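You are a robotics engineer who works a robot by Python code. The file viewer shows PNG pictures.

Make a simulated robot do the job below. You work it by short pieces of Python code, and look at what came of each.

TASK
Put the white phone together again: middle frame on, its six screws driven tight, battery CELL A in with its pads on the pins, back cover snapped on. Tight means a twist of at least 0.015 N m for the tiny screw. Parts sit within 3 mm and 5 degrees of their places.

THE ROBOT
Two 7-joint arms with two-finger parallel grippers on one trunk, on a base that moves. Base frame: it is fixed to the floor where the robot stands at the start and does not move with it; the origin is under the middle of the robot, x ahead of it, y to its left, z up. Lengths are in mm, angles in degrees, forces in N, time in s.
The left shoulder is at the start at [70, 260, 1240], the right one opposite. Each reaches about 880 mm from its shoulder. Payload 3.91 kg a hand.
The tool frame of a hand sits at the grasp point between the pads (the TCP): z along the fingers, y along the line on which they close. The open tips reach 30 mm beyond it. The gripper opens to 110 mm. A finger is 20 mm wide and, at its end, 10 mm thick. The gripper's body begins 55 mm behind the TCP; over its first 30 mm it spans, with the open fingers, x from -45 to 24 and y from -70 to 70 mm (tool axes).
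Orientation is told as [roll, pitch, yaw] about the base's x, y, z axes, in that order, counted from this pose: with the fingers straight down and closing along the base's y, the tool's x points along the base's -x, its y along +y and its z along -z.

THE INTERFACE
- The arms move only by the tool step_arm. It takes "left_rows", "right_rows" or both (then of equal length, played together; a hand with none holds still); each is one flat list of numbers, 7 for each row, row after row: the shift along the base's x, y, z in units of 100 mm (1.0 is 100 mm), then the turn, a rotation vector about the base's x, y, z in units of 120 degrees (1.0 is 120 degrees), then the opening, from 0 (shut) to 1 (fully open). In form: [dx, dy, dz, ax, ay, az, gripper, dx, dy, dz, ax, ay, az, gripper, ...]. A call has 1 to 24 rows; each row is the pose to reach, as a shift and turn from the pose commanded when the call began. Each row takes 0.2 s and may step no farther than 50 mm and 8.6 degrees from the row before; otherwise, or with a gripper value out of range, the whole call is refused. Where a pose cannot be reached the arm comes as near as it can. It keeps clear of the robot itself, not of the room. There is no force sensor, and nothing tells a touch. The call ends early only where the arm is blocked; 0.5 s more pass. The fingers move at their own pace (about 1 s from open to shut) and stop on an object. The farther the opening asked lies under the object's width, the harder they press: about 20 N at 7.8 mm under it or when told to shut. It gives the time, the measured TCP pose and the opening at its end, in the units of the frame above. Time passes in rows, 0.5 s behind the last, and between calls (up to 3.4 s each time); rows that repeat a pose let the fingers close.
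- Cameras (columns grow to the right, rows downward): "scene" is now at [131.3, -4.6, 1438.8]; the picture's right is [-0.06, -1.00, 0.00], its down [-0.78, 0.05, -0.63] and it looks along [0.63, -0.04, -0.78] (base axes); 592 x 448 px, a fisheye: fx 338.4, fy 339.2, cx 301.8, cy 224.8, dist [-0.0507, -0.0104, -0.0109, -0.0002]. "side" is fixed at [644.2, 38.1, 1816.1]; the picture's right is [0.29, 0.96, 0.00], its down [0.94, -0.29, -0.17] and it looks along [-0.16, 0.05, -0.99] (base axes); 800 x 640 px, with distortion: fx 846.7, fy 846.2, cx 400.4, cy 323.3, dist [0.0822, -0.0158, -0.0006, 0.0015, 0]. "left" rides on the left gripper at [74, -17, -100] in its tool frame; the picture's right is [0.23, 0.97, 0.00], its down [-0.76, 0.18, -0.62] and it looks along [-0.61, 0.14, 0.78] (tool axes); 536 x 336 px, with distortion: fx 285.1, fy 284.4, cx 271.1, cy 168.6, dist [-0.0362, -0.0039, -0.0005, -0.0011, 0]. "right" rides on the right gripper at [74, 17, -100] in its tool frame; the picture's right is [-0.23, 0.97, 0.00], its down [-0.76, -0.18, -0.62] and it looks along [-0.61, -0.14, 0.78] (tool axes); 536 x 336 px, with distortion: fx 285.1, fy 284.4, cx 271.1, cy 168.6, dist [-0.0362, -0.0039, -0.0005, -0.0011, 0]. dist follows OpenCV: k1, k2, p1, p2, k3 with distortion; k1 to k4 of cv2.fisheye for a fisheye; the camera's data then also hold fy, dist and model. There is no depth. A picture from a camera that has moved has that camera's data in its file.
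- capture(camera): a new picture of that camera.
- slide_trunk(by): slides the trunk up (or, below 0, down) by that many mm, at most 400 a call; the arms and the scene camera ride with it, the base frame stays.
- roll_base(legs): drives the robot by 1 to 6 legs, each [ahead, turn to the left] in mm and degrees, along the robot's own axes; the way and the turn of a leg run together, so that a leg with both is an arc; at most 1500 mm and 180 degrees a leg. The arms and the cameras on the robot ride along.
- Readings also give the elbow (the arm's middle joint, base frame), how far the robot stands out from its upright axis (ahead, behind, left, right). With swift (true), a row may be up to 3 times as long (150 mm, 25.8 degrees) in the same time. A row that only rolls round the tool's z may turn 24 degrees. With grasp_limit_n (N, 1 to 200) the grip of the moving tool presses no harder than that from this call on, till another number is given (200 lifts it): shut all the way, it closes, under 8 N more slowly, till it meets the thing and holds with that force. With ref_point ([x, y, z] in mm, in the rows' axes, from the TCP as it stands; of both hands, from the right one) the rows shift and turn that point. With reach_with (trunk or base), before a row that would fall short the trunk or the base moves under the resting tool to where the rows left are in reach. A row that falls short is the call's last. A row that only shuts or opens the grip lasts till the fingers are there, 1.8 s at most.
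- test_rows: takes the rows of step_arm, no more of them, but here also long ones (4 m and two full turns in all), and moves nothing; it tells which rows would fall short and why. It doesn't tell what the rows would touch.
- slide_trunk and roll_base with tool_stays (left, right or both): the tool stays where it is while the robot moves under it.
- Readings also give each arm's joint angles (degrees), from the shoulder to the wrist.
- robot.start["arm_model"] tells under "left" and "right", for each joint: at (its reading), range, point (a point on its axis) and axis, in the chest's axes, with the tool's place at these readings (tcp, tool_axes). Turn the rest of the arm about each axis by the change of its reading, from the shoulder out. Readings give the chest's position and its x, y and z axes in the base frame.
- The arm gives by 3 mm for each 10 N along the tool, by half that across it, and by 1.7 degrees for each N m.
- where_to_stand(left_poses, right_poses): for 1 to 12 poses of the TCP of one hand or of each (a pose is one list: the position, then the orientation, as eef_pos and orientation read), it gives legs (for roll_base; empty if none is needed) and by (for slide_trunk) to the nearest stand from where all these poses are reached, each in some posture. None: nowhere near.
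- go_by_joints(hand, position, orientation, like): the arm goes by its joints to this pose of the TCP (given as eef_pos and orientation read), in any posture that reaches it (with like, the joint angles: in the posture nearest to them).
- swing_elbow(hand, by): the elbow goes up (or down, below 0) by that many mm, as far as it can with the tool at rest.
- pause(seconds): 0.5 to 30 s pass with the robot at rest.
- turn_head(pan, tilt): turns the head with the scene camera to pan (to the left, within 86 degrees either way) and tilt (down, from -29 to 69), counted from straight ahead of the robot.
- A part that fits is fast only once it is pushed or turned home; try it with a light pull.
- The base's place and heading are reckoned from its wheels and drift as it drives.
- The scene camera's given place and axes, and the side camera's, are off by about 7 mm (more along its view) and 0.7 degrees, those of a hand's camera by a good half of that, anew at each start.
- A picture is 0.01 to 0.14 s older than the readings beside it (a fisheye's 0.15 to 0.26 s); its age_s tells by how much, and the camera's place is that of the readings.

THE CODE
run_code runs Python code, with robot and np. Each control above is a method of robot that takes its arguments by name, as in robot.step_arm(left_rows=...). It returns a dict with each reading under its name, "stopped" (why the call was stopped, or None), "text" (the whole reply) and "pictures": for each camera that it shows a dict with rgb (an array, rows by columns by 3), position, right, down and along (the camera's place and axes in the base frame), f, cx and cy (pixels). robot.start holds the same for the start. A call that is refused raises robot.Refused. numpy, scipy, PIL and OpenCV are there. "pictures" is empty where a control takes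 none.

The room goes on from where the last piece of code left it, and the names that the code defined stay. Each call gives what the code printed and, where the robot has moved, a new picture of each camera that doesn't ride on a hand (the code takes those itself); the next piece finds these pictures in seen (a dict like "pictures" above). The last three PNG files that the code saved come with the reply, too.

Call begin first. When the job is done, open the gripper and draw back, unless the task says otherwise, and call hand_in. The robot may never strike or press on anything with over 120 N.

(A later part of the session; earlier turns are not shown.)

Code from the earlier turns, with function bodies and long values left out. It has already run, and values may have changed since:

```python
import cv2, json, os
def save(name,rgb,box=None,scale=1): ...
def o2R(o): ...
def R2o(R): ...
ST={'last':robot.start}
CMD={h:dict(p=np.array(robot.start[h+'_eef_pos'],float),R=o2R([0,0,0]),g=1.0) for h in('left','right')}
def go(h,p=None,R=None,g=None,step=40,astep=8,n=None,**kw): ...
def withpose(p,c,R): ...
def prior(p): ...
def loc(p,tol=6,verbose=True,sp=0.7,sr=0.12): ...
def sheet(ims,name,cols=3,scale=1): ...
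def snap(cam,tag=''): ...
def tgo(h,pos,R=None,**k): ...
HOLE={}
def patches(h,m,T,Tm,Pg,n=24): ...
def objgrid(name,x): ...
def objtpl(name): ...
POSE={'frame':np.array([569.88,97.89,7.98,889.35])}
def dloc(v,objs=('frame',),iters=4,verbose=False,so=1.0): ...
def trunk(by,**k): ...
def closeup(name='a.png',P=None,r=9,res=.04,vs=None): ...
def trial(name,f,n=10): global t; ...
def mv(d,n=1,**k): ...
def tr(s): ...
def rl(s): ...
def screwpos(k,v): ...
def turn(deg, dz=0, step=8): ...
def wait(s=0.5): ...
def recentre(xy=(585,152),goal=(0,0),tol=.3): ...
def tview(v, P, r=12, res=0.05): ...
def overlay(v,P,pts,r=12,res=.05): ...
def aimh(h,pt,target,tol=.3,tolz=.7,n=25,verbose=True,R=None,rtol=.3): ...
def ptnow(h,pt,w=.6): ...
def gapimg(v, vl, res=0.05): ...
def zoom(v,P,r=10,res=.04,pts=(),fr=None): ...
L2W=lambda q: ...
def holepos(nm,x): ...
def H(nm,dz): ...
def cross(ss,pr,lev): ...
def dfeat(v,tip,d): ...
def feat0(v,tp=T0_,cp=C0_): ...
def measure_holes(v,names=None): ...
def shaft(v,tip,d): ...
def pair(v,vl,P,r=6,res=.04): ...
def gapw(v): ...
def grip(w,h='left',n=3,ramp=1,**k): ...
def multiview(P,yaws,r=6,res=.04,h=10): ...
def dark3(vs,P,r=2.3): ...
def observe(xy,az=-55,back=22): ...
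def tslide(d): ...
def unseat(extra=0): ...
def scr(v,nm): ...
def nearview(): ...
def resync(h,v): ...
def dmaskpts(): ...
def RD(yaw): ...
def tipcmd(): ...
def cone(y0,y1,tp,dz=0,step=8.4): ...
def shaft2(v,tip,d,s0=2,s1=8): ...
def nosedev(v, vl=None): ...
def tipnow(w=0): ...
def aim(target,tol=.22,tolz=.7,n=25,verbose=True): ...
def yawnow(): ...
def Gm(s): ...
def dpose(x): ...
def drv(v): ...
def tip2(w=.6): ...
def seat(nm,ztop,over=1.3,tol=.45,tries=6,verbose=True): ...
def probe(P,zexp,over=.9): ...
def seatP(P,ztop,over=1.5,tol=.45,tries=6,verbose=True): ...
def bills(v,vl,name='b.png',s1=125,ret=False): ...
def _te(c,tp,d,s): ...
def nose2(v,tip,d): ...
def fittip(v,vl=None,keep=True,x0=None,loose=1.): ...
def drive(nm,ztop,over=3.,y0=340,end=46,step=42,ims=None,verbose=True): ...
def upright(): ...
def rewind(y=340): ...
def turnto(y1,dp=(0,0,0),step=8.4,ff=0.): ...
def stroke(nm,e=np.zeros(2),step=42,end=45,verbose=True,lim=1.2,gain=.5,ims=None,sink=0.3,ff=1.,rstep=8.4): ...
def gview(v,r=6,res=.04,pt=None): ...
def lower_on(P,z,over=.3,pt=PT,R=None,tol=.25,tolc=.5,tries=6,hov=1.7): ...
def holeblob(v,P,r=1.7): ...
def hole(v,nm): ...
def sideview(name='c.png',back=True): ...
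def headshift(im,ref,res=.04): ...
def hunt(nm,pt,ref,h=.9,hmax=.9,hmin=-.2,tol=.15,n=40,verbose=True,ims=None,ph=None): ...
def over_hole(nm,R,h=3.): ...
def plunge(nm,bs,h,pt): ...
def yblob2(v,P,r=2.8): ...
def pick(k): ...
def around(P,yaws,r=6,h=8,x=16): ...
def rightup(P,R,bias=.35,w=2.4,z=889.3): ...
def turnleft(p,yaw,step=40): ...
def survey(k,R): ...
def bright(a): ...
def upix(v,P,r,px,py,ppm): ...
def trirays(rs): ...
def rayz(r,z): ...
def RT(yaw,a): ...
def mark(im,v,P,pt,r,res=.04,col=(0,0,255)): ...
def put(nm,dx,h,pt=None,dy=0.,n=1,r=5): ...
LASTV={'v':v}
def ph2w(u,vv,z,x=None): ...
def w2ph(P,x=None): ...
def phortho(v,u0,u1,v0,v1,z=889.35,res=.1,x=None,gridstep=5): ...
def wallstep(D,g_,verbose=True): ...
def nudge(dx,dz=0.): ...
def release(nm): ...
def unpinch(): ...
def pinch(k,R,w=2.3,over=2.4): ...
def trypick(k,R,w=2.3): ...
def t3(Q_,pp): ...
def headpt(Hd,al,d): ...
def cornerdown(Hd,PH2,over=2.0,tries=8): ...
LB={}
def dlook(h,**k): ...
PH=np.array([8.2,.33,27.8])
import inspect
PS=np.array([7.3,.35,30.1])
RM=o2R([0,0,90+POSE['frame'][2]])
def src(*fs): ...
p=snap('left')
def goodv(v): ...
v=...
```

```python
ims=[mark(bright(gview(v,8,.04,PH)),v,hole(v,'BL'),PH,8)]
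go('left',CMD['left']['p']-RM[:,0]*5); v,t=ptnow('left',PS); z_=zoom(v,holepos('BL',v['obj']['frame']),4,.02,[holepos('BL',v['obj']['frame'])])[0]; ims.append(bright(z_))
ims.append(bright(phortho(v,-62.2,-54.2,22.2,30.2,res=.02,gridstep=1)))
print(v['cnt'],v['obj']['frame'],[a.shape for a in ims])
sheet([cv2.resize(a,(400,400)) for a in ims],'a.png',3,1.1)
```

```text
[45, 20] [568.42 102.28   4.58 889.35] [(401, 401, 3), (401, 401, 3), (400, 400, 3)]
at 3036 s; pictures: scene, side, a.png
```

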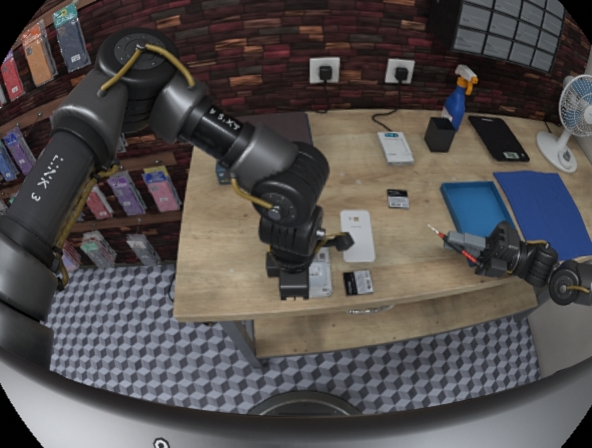

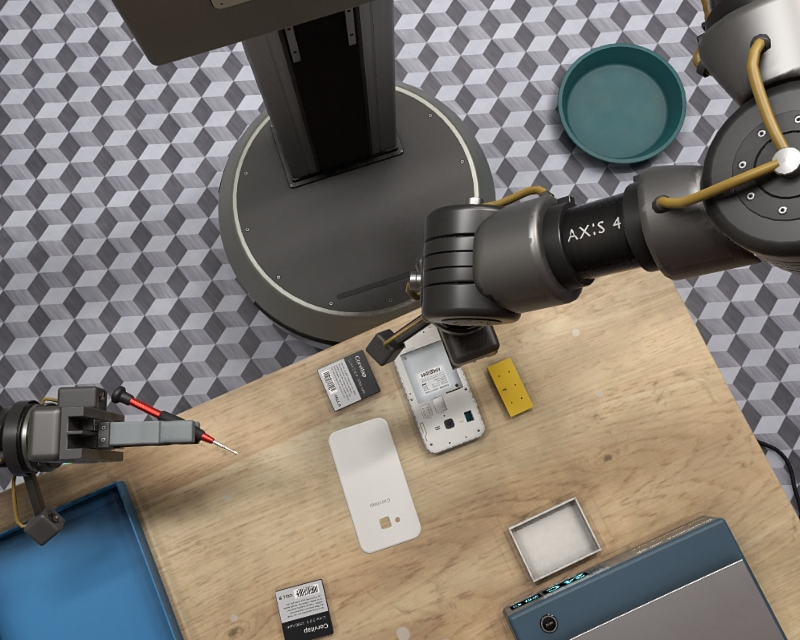

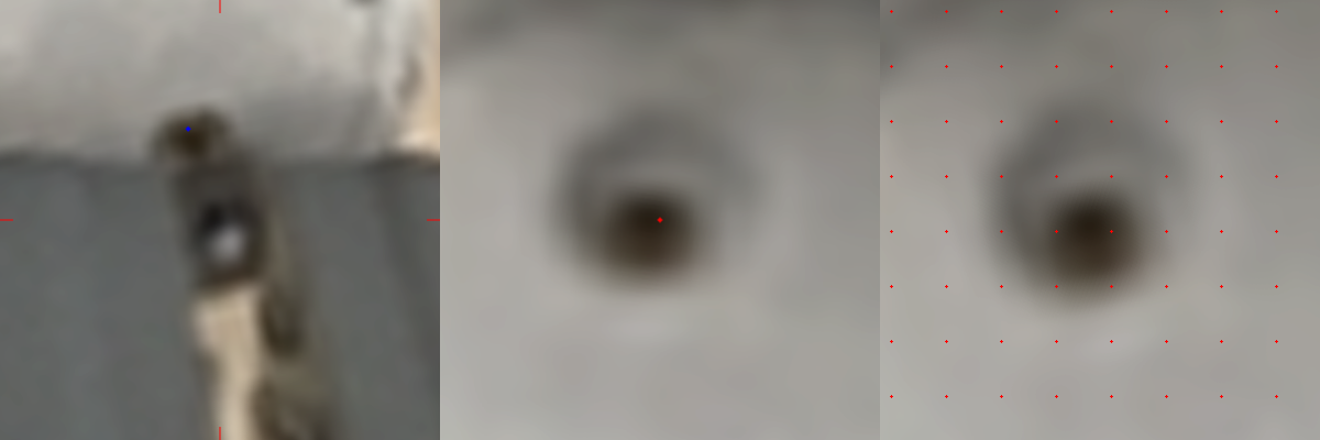

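```python
HOLE['BL']=(-58.38,26.45)
v,t=aimh('left',PS,lambda v:hole(v,'BL')+[0,0,3],tol=.6,tolz=.7,n=8,R=RM,rtol=.4)
ref=gview(v,4,.04,PH); ims=[]
v,t,log,bs=hunt('BL',PS,ref,h=1.2,hmax=1.3,hmin=.3,tol=.25,n=14,ims=ims)
sheet([bright(a) for a in [ref]+ims[-7:]],'a.png',4,1.5)
```

```text
aim left 2 [508.45 123.42 891.12] err [-0.33  0.23  0.42] [-0.06  0.04  0.1 ]
[[ 0.23 -0.33  2.59  0.    0.    1.  ]
 [-0.64  0.73  1.1  -0.12  0.    0.99]
 [-0.37  0.64  1.15 -0.08  0.    0.99]
 [-0.16 -0.49  0.75 -0.08  0.    0.99]
 [ 0.08  0.38  1.85 -0.08 -0.04  0.99]
 [ 1.35  0.3   0.71 -0.08 -0.08  0.99]
 [ 0.56  0.1   1.58 -0.08 -0.04  0.99]
 [ 0.64  0.09  1.55 -0.08 -0.04  0.99]
 [ 0.57  0.04  1.53 -0.08 -0.04  0.99]
 [ 0.6   0.14  1.59 -0.08 -0.04  0.99]
 [-0.22 -0.1   1.43 -0.04  0.    0.99]
 [-0.01 -0.21  2.43 -0.04 -0.04  0.99]
 [ 0.27 -0.31  1.23 -0.08  0.    0.99]
 [-0.58 -0.59  2.03 -0.04 -0.04  0.99]
 [-0.53 -0.49  2.11 -0.04 -0.04  0.99]]
at 3054 s; pictures: scene, side, a.png
```

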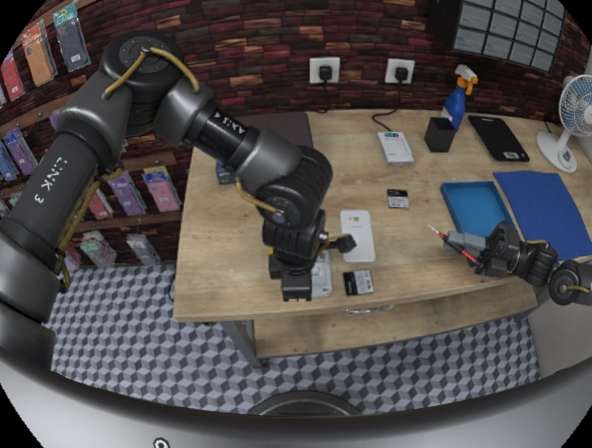

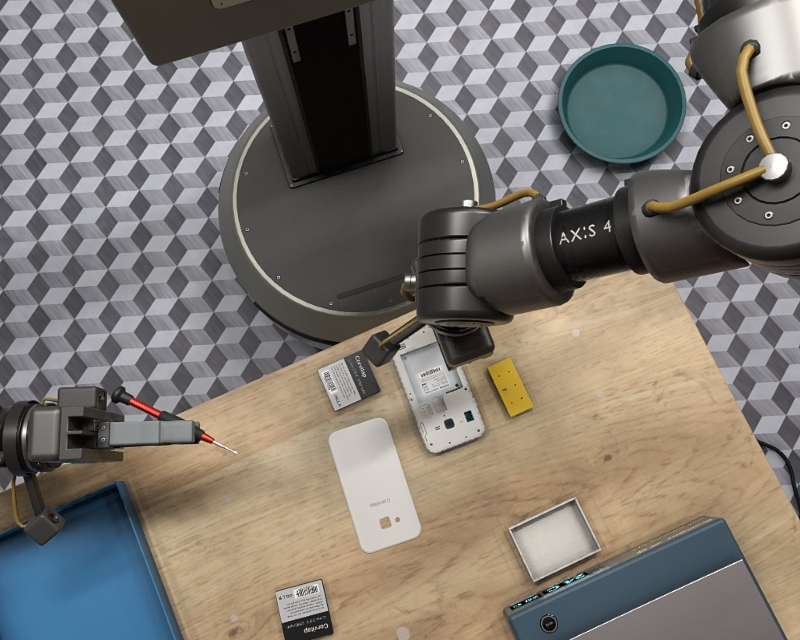

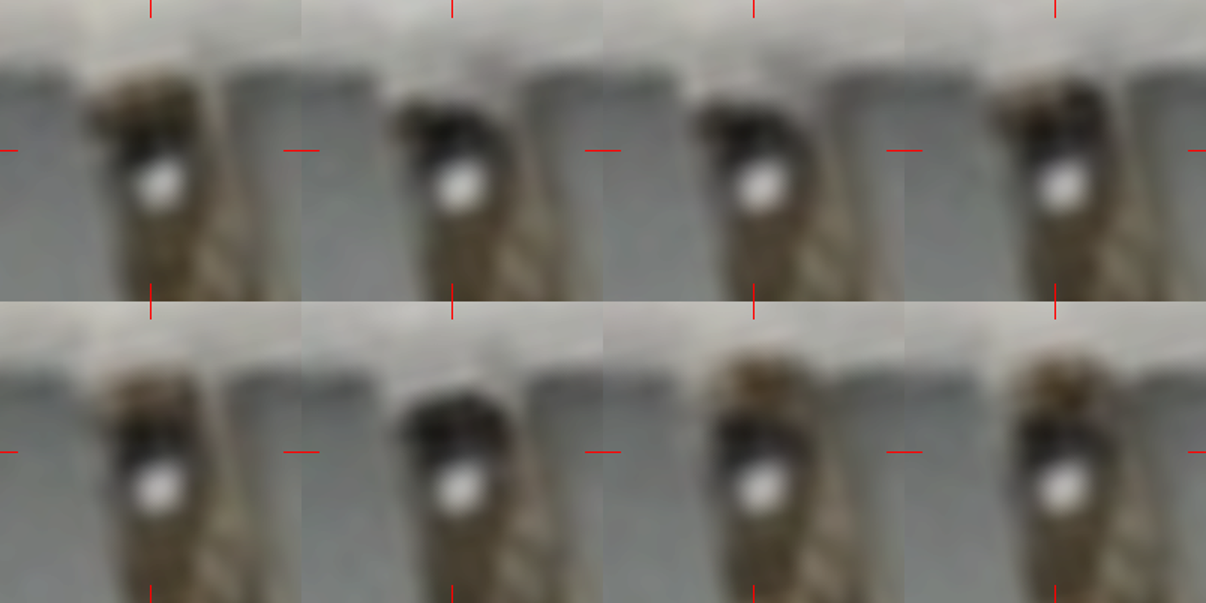

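```python
ims=[]
v,t,log,bs=hunt('BL',PS,ref,h=.6,hmax=.55,hmin=-.3,tol=.3,n=16,ims=ims)
sheet([bright(a) for a in [ref]+ims[-7:]],'a.png',4,1.5); print(v['obj']['frame'])
```

```text
[[-0.56 -0.56  1.99 -0.04 -0.04  0.99]
 [ 0.13  0.05  0.53 -0.12 -0.04  0.99]]
[568.43 102.23   4.65 889.35]
at 3055 s; pictures: scene, side, a.png
```

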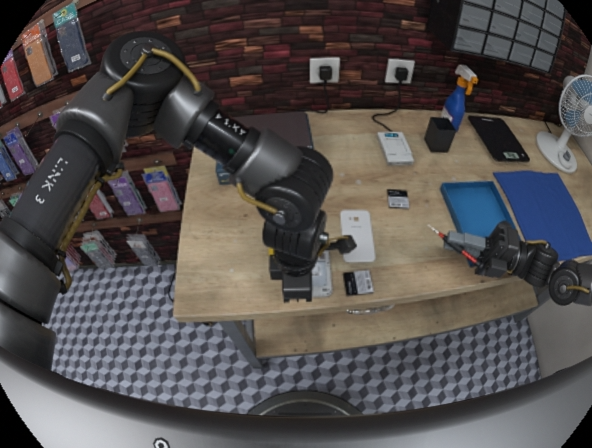

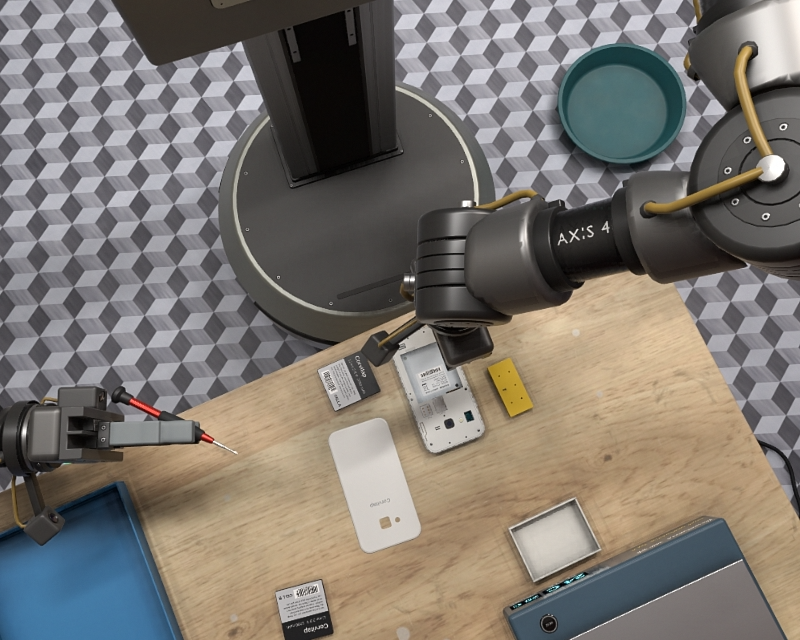

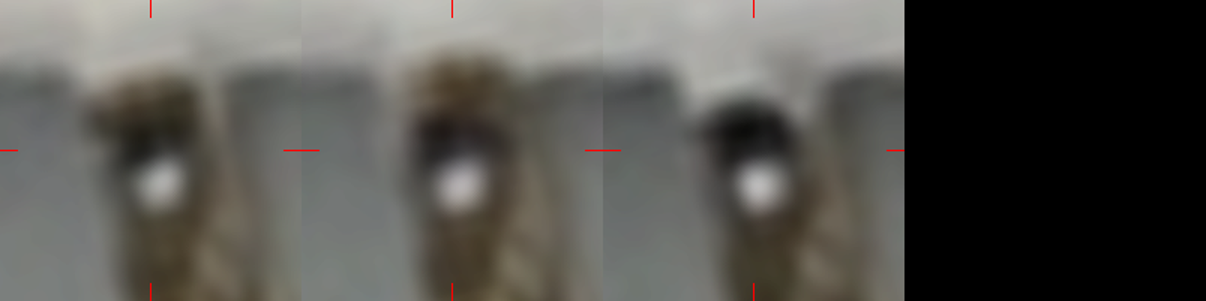

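```python
BL_=np.median(bs,0)*.5+.5*(CMD['left']['p']-t); LASTV['v']=v; print(BL_,CMD['left']['p']-t)
ims=[]
go('left',CMD['left']['p']+[0,0,-.6]-RM[:,0]*.5); v,t=ptnow('left',PS); LASTV['v']=v
print(v['R'].T@(t-hole(v,'BL'))*[1,1,-1],headshift(gview(v,4,.04,PH),ref),v['obj']['frame'],ST['last']['left_width'])
sheet([bright(ref),mark(bright(gview(v,4,.04,PH)),v,hole(v,'BL'),PH,4)],'a.png',2,2)
```

```text
[ 2.33  8.01 27.99] [ 2.33  8.07 28.01]
[0.11 0.02 0.34] [-0.12 -0.04  0.99] [568.39 102.32   4.61 889.35] 2.7
at 3056 s; pictures: scene, side, a.png
```

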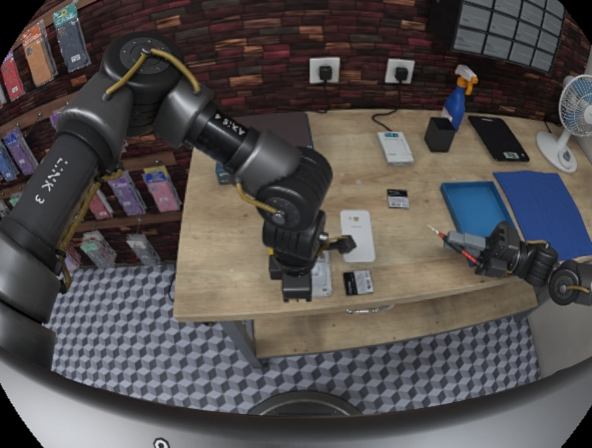

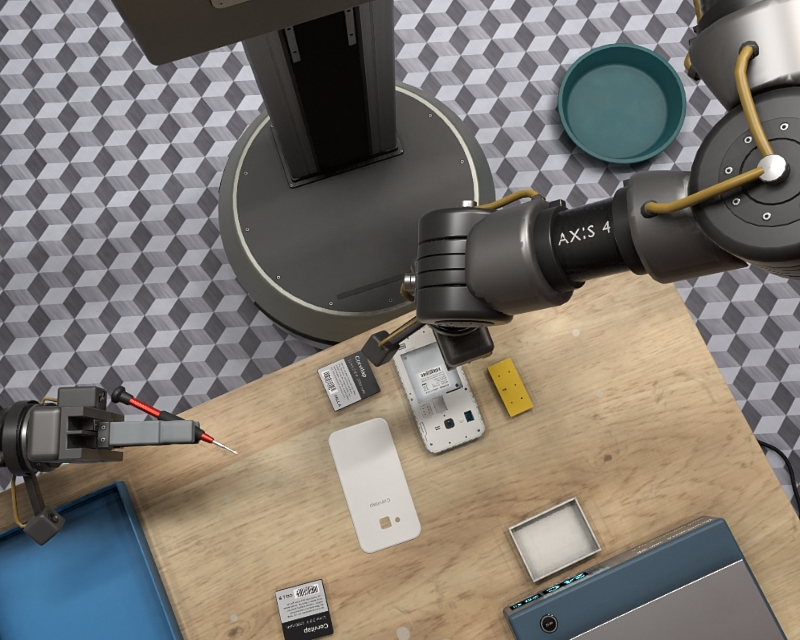

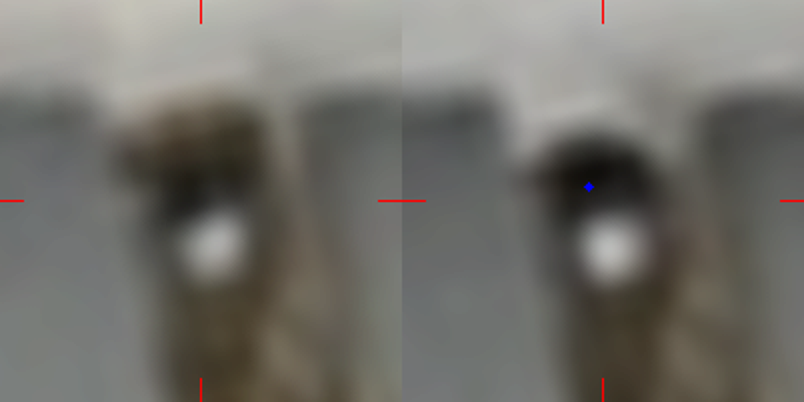

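```python
def stepx(nm,dx,dz=0.,dy=0.,r=4):
    R=CMD['left']['R']
    go('left',CMD['left']['p']+[0,0,dz]+R[:,0]*dx+R[:,1]*dy,step=3); v,t=ptnow('left',PS); LASTV['v']=v
    e=v['R'].T@(t-hole(v,nm))*[1,1,-1]; hs=headshift(gview(v,4,.04,PH),ref)
    print(e,hs,v['obj']['frame'][:3],ST['last']['left_width'])
    return e,hs,mark(bright(gview(v,r,.04,PH)),v,hole(v,nm),PH,r)
ims=[bright(ref)]
e,hs,im=stepx('BL',-.85,-.1); ims.append(im)
sheet(ims,'a.png',4,2)
```

```text
[0.11 0.02 0.37] [-0.12 -0.04  0.99] [568.37 102.36   4.58] 2.7
at 3057 s; pictures: scene, side, a.png
```

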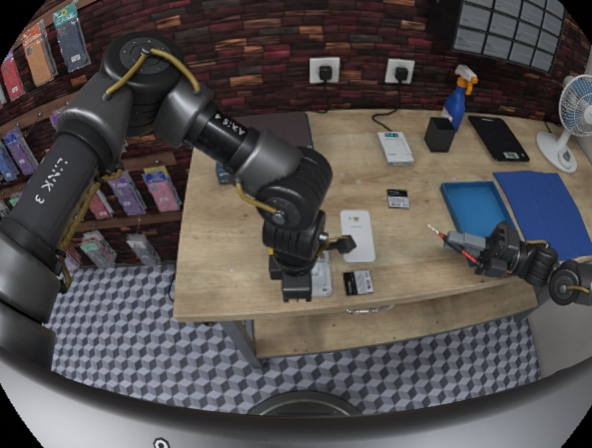

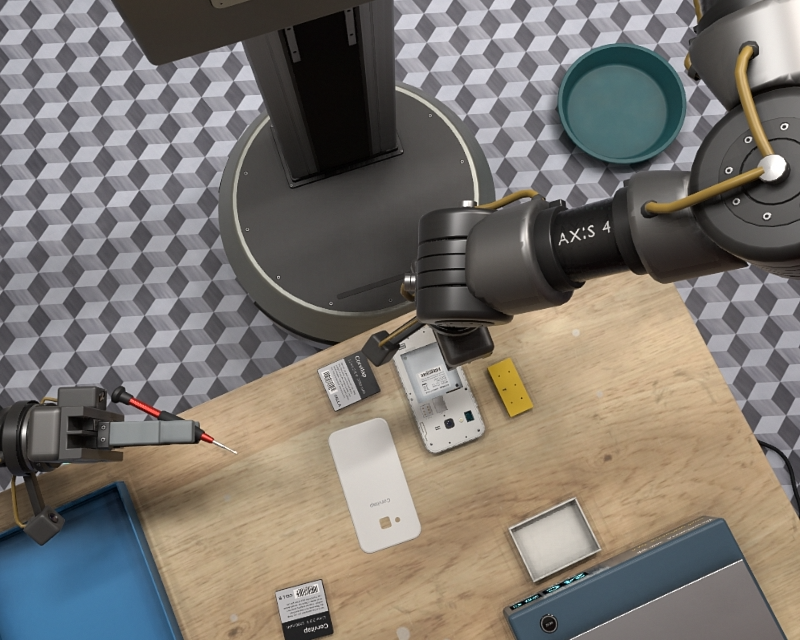

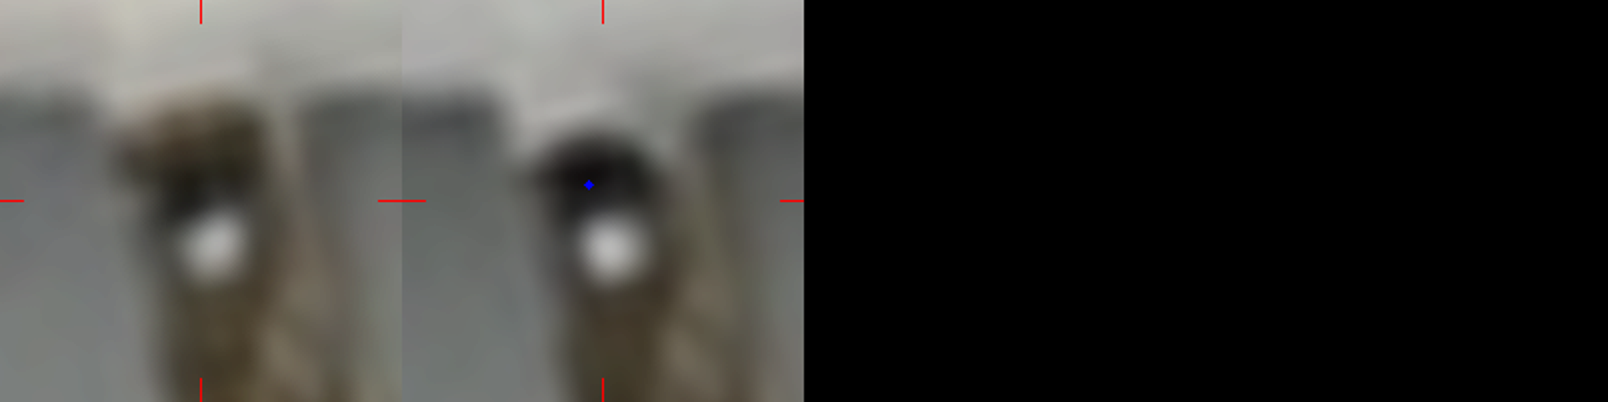

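```python
print({k:ST['last'][k] for k in ST['last'] if 'left' in k and ('pos' in k or 'ori' in k)},CMD['left']['p'])
e,hs,im=stepx('BL',-1.0,0); ims.append(im)
print({k:ST['last'][k] for k in ST['last'] if 'left' in k and ('pos' in k or 'ori' in k)},CMD['left']['p'])
sheet(ims,'a.png',4,2)
```

```text
{'left_eef_pos': [505.0, 128.9, 919.2], 'left_orientation': [-0.1, 0.2, 93.8]} [510.31 132.89 916.38]
[ 0.04 -0.05  0.3 ] [-0.12 -0.04  0.99] [568.16 103.05   4.15] 2.7
{'left_eef_pos': [504.8, 132.5, 918.1], 'left_orientation': [-0.1, 0.3, 93.8]} [510.24 133.89 916.38]
at 3058 s; pictures: scene, side, a.png
```

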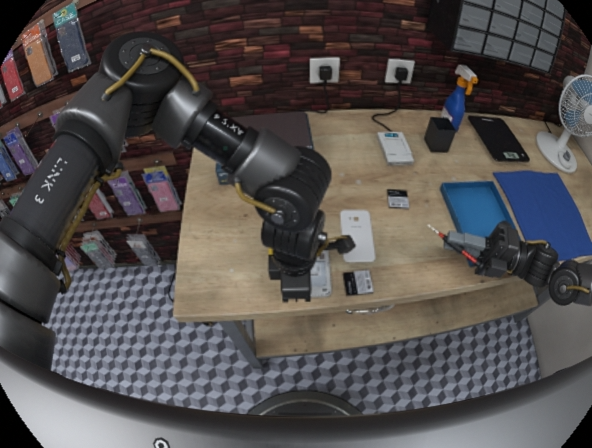

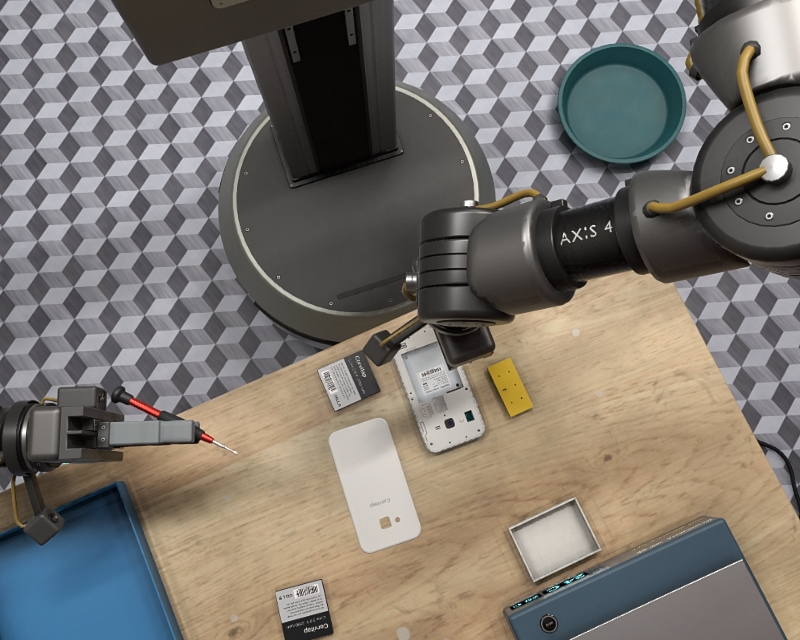

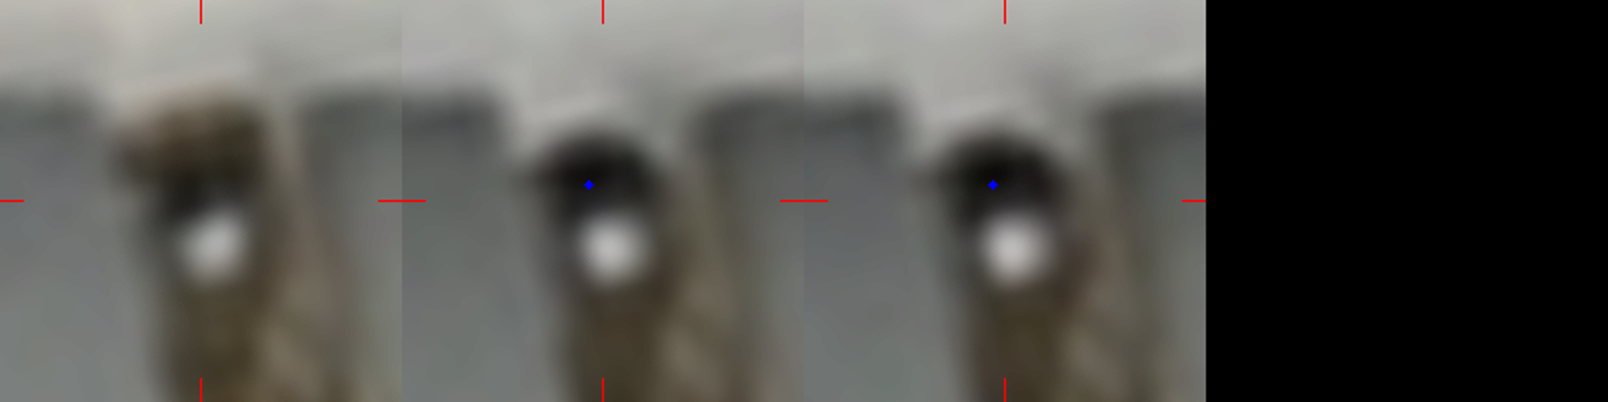

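```python
ims=[bright(ref)]
for dz in (1.0,1.0,1.5):
    e,hs,im=stepx('BL',0,dz); ims.append(im)
sheet(ims,'a.png',4,1.6)
```

```text
[-0.09 -0.15  0.48] [-0.08  0.    0.99] [567.63 102.66   3.95] 2.7
[0.2  0.67 1.48] [-0.04 -0.04  0.98] [568.07 103.36   3.88] 2.7
[-0.63  0.45  2.27] [-0.04 -0.04  0.99] [568.08 103.43   3.89] 2.7
at 3062 s; pictures: scene, side, a.png
```

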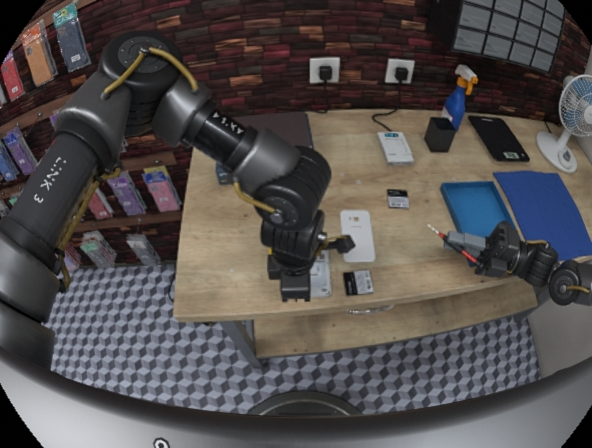

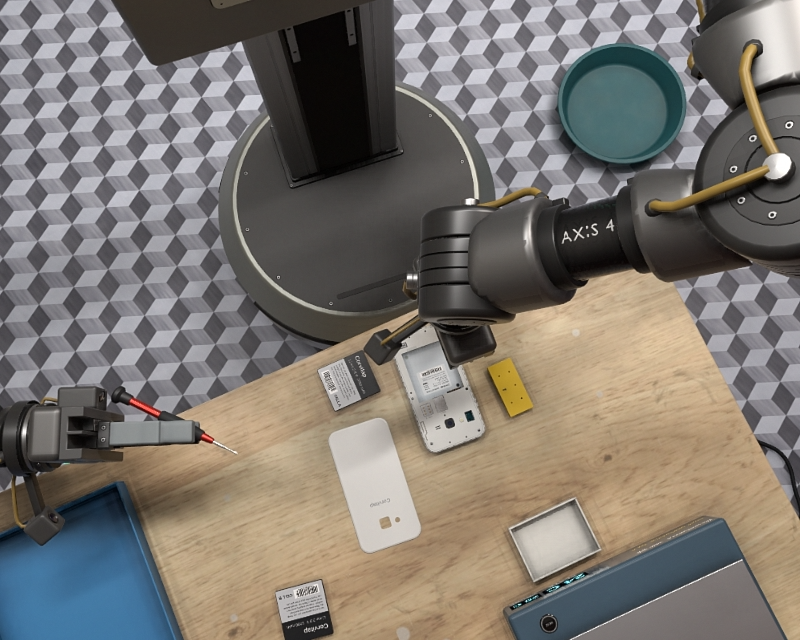

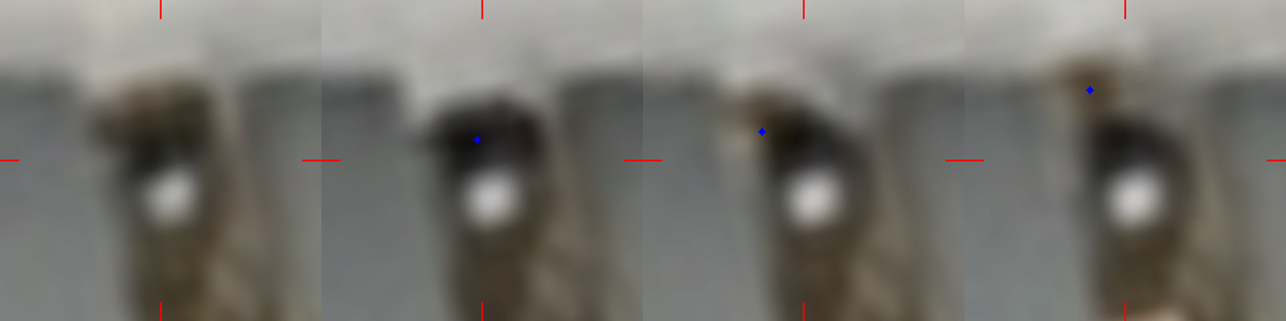

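```python
POSE['frame']=LASTV['v']['obj']['frame'].copy()
PF=np.array([6.65,.33,28.95]); RM=o2R([0,0,90+POSE['frame'][2]]); UW=-6
go('left',CMD['left']['p']+[0,0,8])
assert tgo('left',ph2w(UW,27.6-4,889.35+8)-RM@PF,RM,step=15)
v,t=aimh('left',PF,lambda v:ph2w(UW,27.6-3,889.35+3,v['obj']['frame']),tol=.8,tolz=.7,R=RM,rtol=.3,n=6)
LASTV['v']=v; BSS=[CMD['left']['p']-t]; ref=gview(v,4,.04,PH)
def wallstep(D,g_,verbose=True):
    v=LASTV['v'];tg=ph2w(UW,27.6-D,889.35+g_,v['obj']['frame'])
    go('left',tg+np.mean(BSS[-8:],0),step=3); v,t=ptnow('left',PF); LASTV['v']=v;POSE['frame']=v['obj']['frame'].copy()
    q=w2ph(t);D1,g1=27.6-q[1],q[2]-889.35
    if g1>.4: BSS.append(CMD['left']['p']-t)
    if verbose: print('D',round(D1,2),'g',round(g1,2),v['obj']['frame'][:3],ST['last']['left_width'],headshift(gview(v,4,.04,PH),ref))
    return D1,g1,bright(gview(v,5,.04,PH))
ims=[wallstep(D,g_)[2] for D,g_ in [(3,1.6),(2,1.0),(3,.9),(2,.7),(3,.6)]]
sheet(ims,'a.png',5,1.1)
```

```text
aim left 5 [560.54 128.02 892.8 ] err [-0.34 -0.15 -0.45] [0.15 0.19 0.11]
D 2.05 g 1.28 [567.8  103.73   3.76] 2.7 [0. 0. 1.]
D 2.55 g 1.03 [567.8  103.71   3.77] 2.7 [0. 0. 1.]
D 2.64 g 0.3 [567.81 103.66   3.78] 2.7 [0. 0. 1.]
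D 2.3 g 0.33 [567.76 103.95   3.69] 2.7 [0.   0.04 1.  ]
D 2.31 g 0.32 [567.83 103.96   3.66] 2.7 [0. 0. 1.]
at 3074 s; pictures: scene, side, a.png
```

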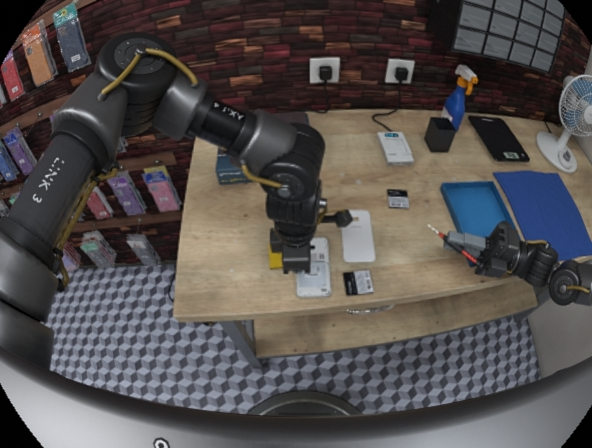

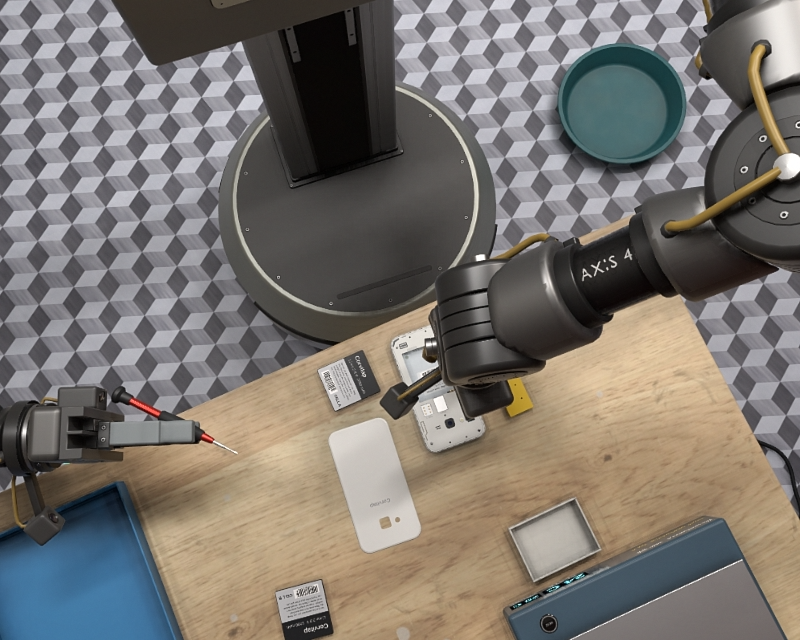

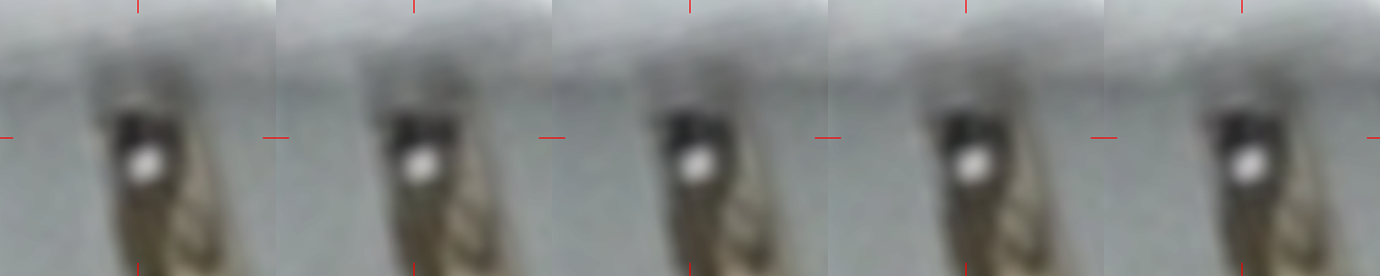

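```python
ims=[bright(gview(LASTV['v'],5,.04,PH))]
for D,g_ in [(2,1.1),(1,1.0),(.1,.95)]:
    D1,g1,im=wallstep(D,g_); ims.append(im)
print(np.array(BSS))
sheet(ims,'a.png',5,1.3)
```

```text
D 2.36 g 0.32 [567.82 103.93   3.66] 2.7 [0.   0.04 1.  ]
D 0.85 g 1.09 [567.84 103.94   3.65] 2.7 [0. 0. 1.]
D 0.91 g 1.08 [567.85 103.93   3.64] 2.7 [0.   0.04 1.  ]
[[ 2.19  6.78 27.42]
 [ 2.74  5.85 27.74]
 [ 2.52  6.9  27.55]
 [ 2.16  6.33 27.48]
 [ 2.07  7.26 27.42]]
at 3077 s; pictures: scene, side, a.png
```

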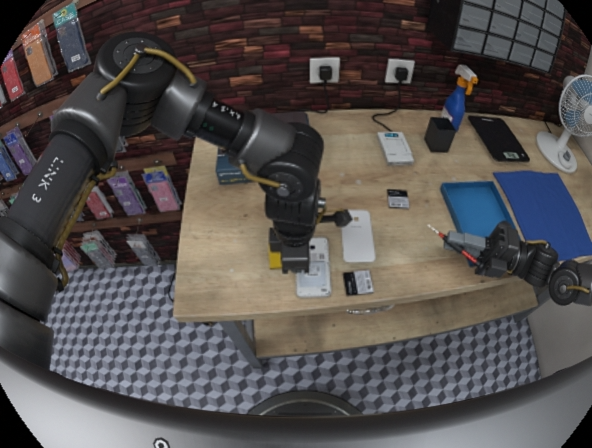

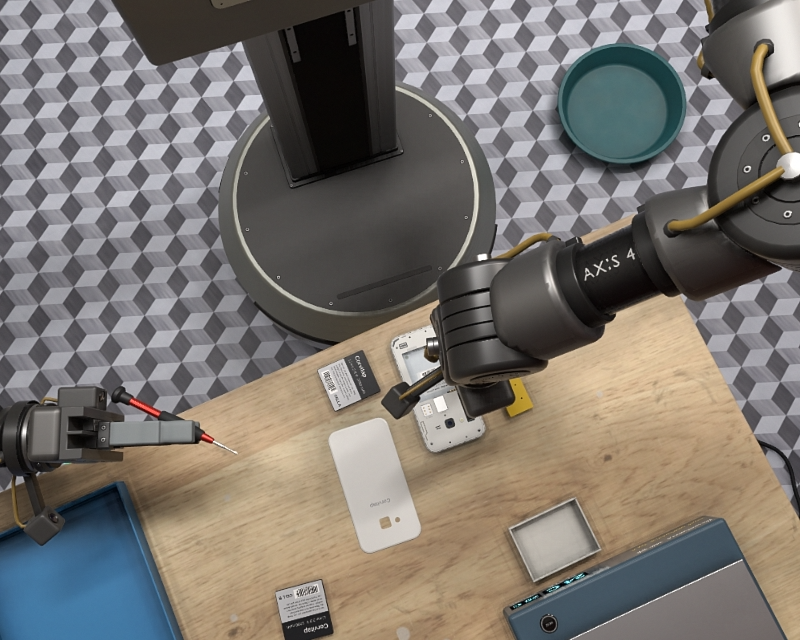

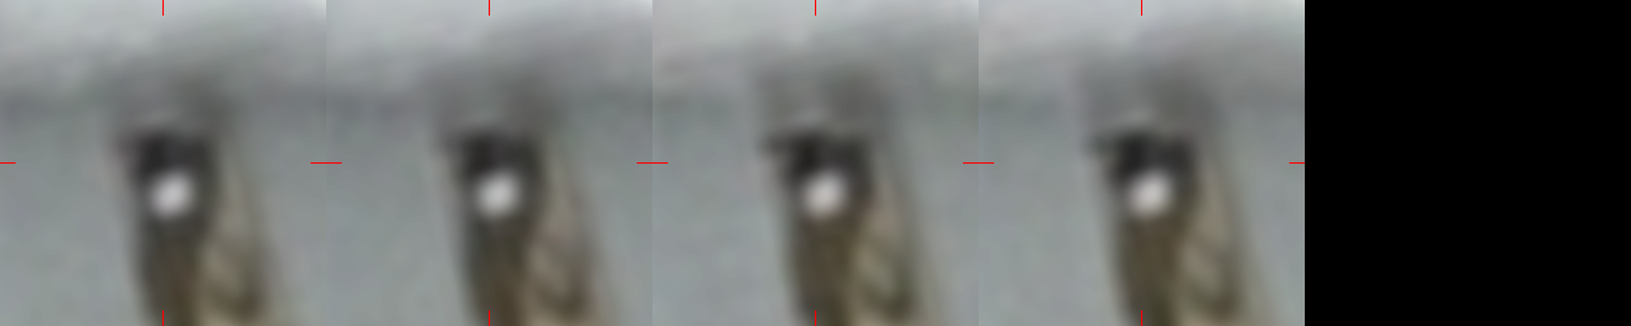

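```python
BSS=BSS[:-1]
D1,g1,im=wallstep(-.5,.85); ims.append(im)
sheet(ims[-3:],'a.png',5,1.6)
```

```text
D 0.16 g 0.96 [567.88 103.91   3.68] 2.7 [0.   0.04 0.99]
at 3078 s; pictures: scene, side
```

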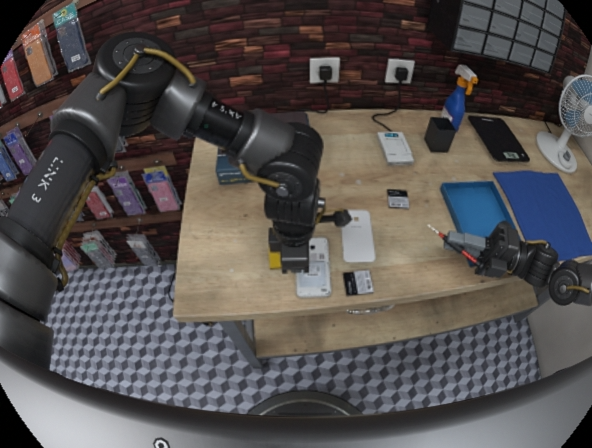

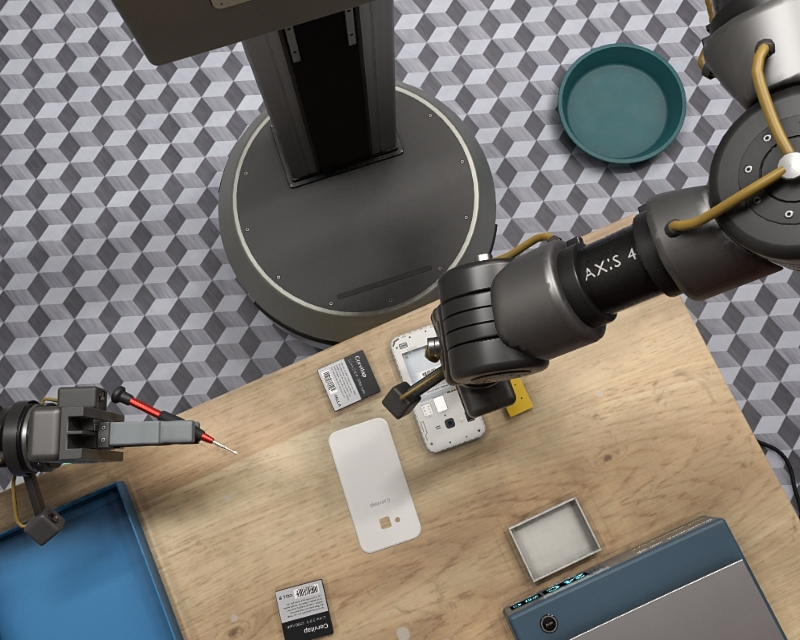

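```python
D1,g1,im=wallstep(-1.15,.75); ims.append(im)
sheet(ims[-3:],'a.png',3,1.6)
```

```text
D -0.01 g 0.98 [567.8  104.43   3.49] 2.7 [0.04 0.04 0.99]
at 3079 s; pictures: scene, side, a.png
```

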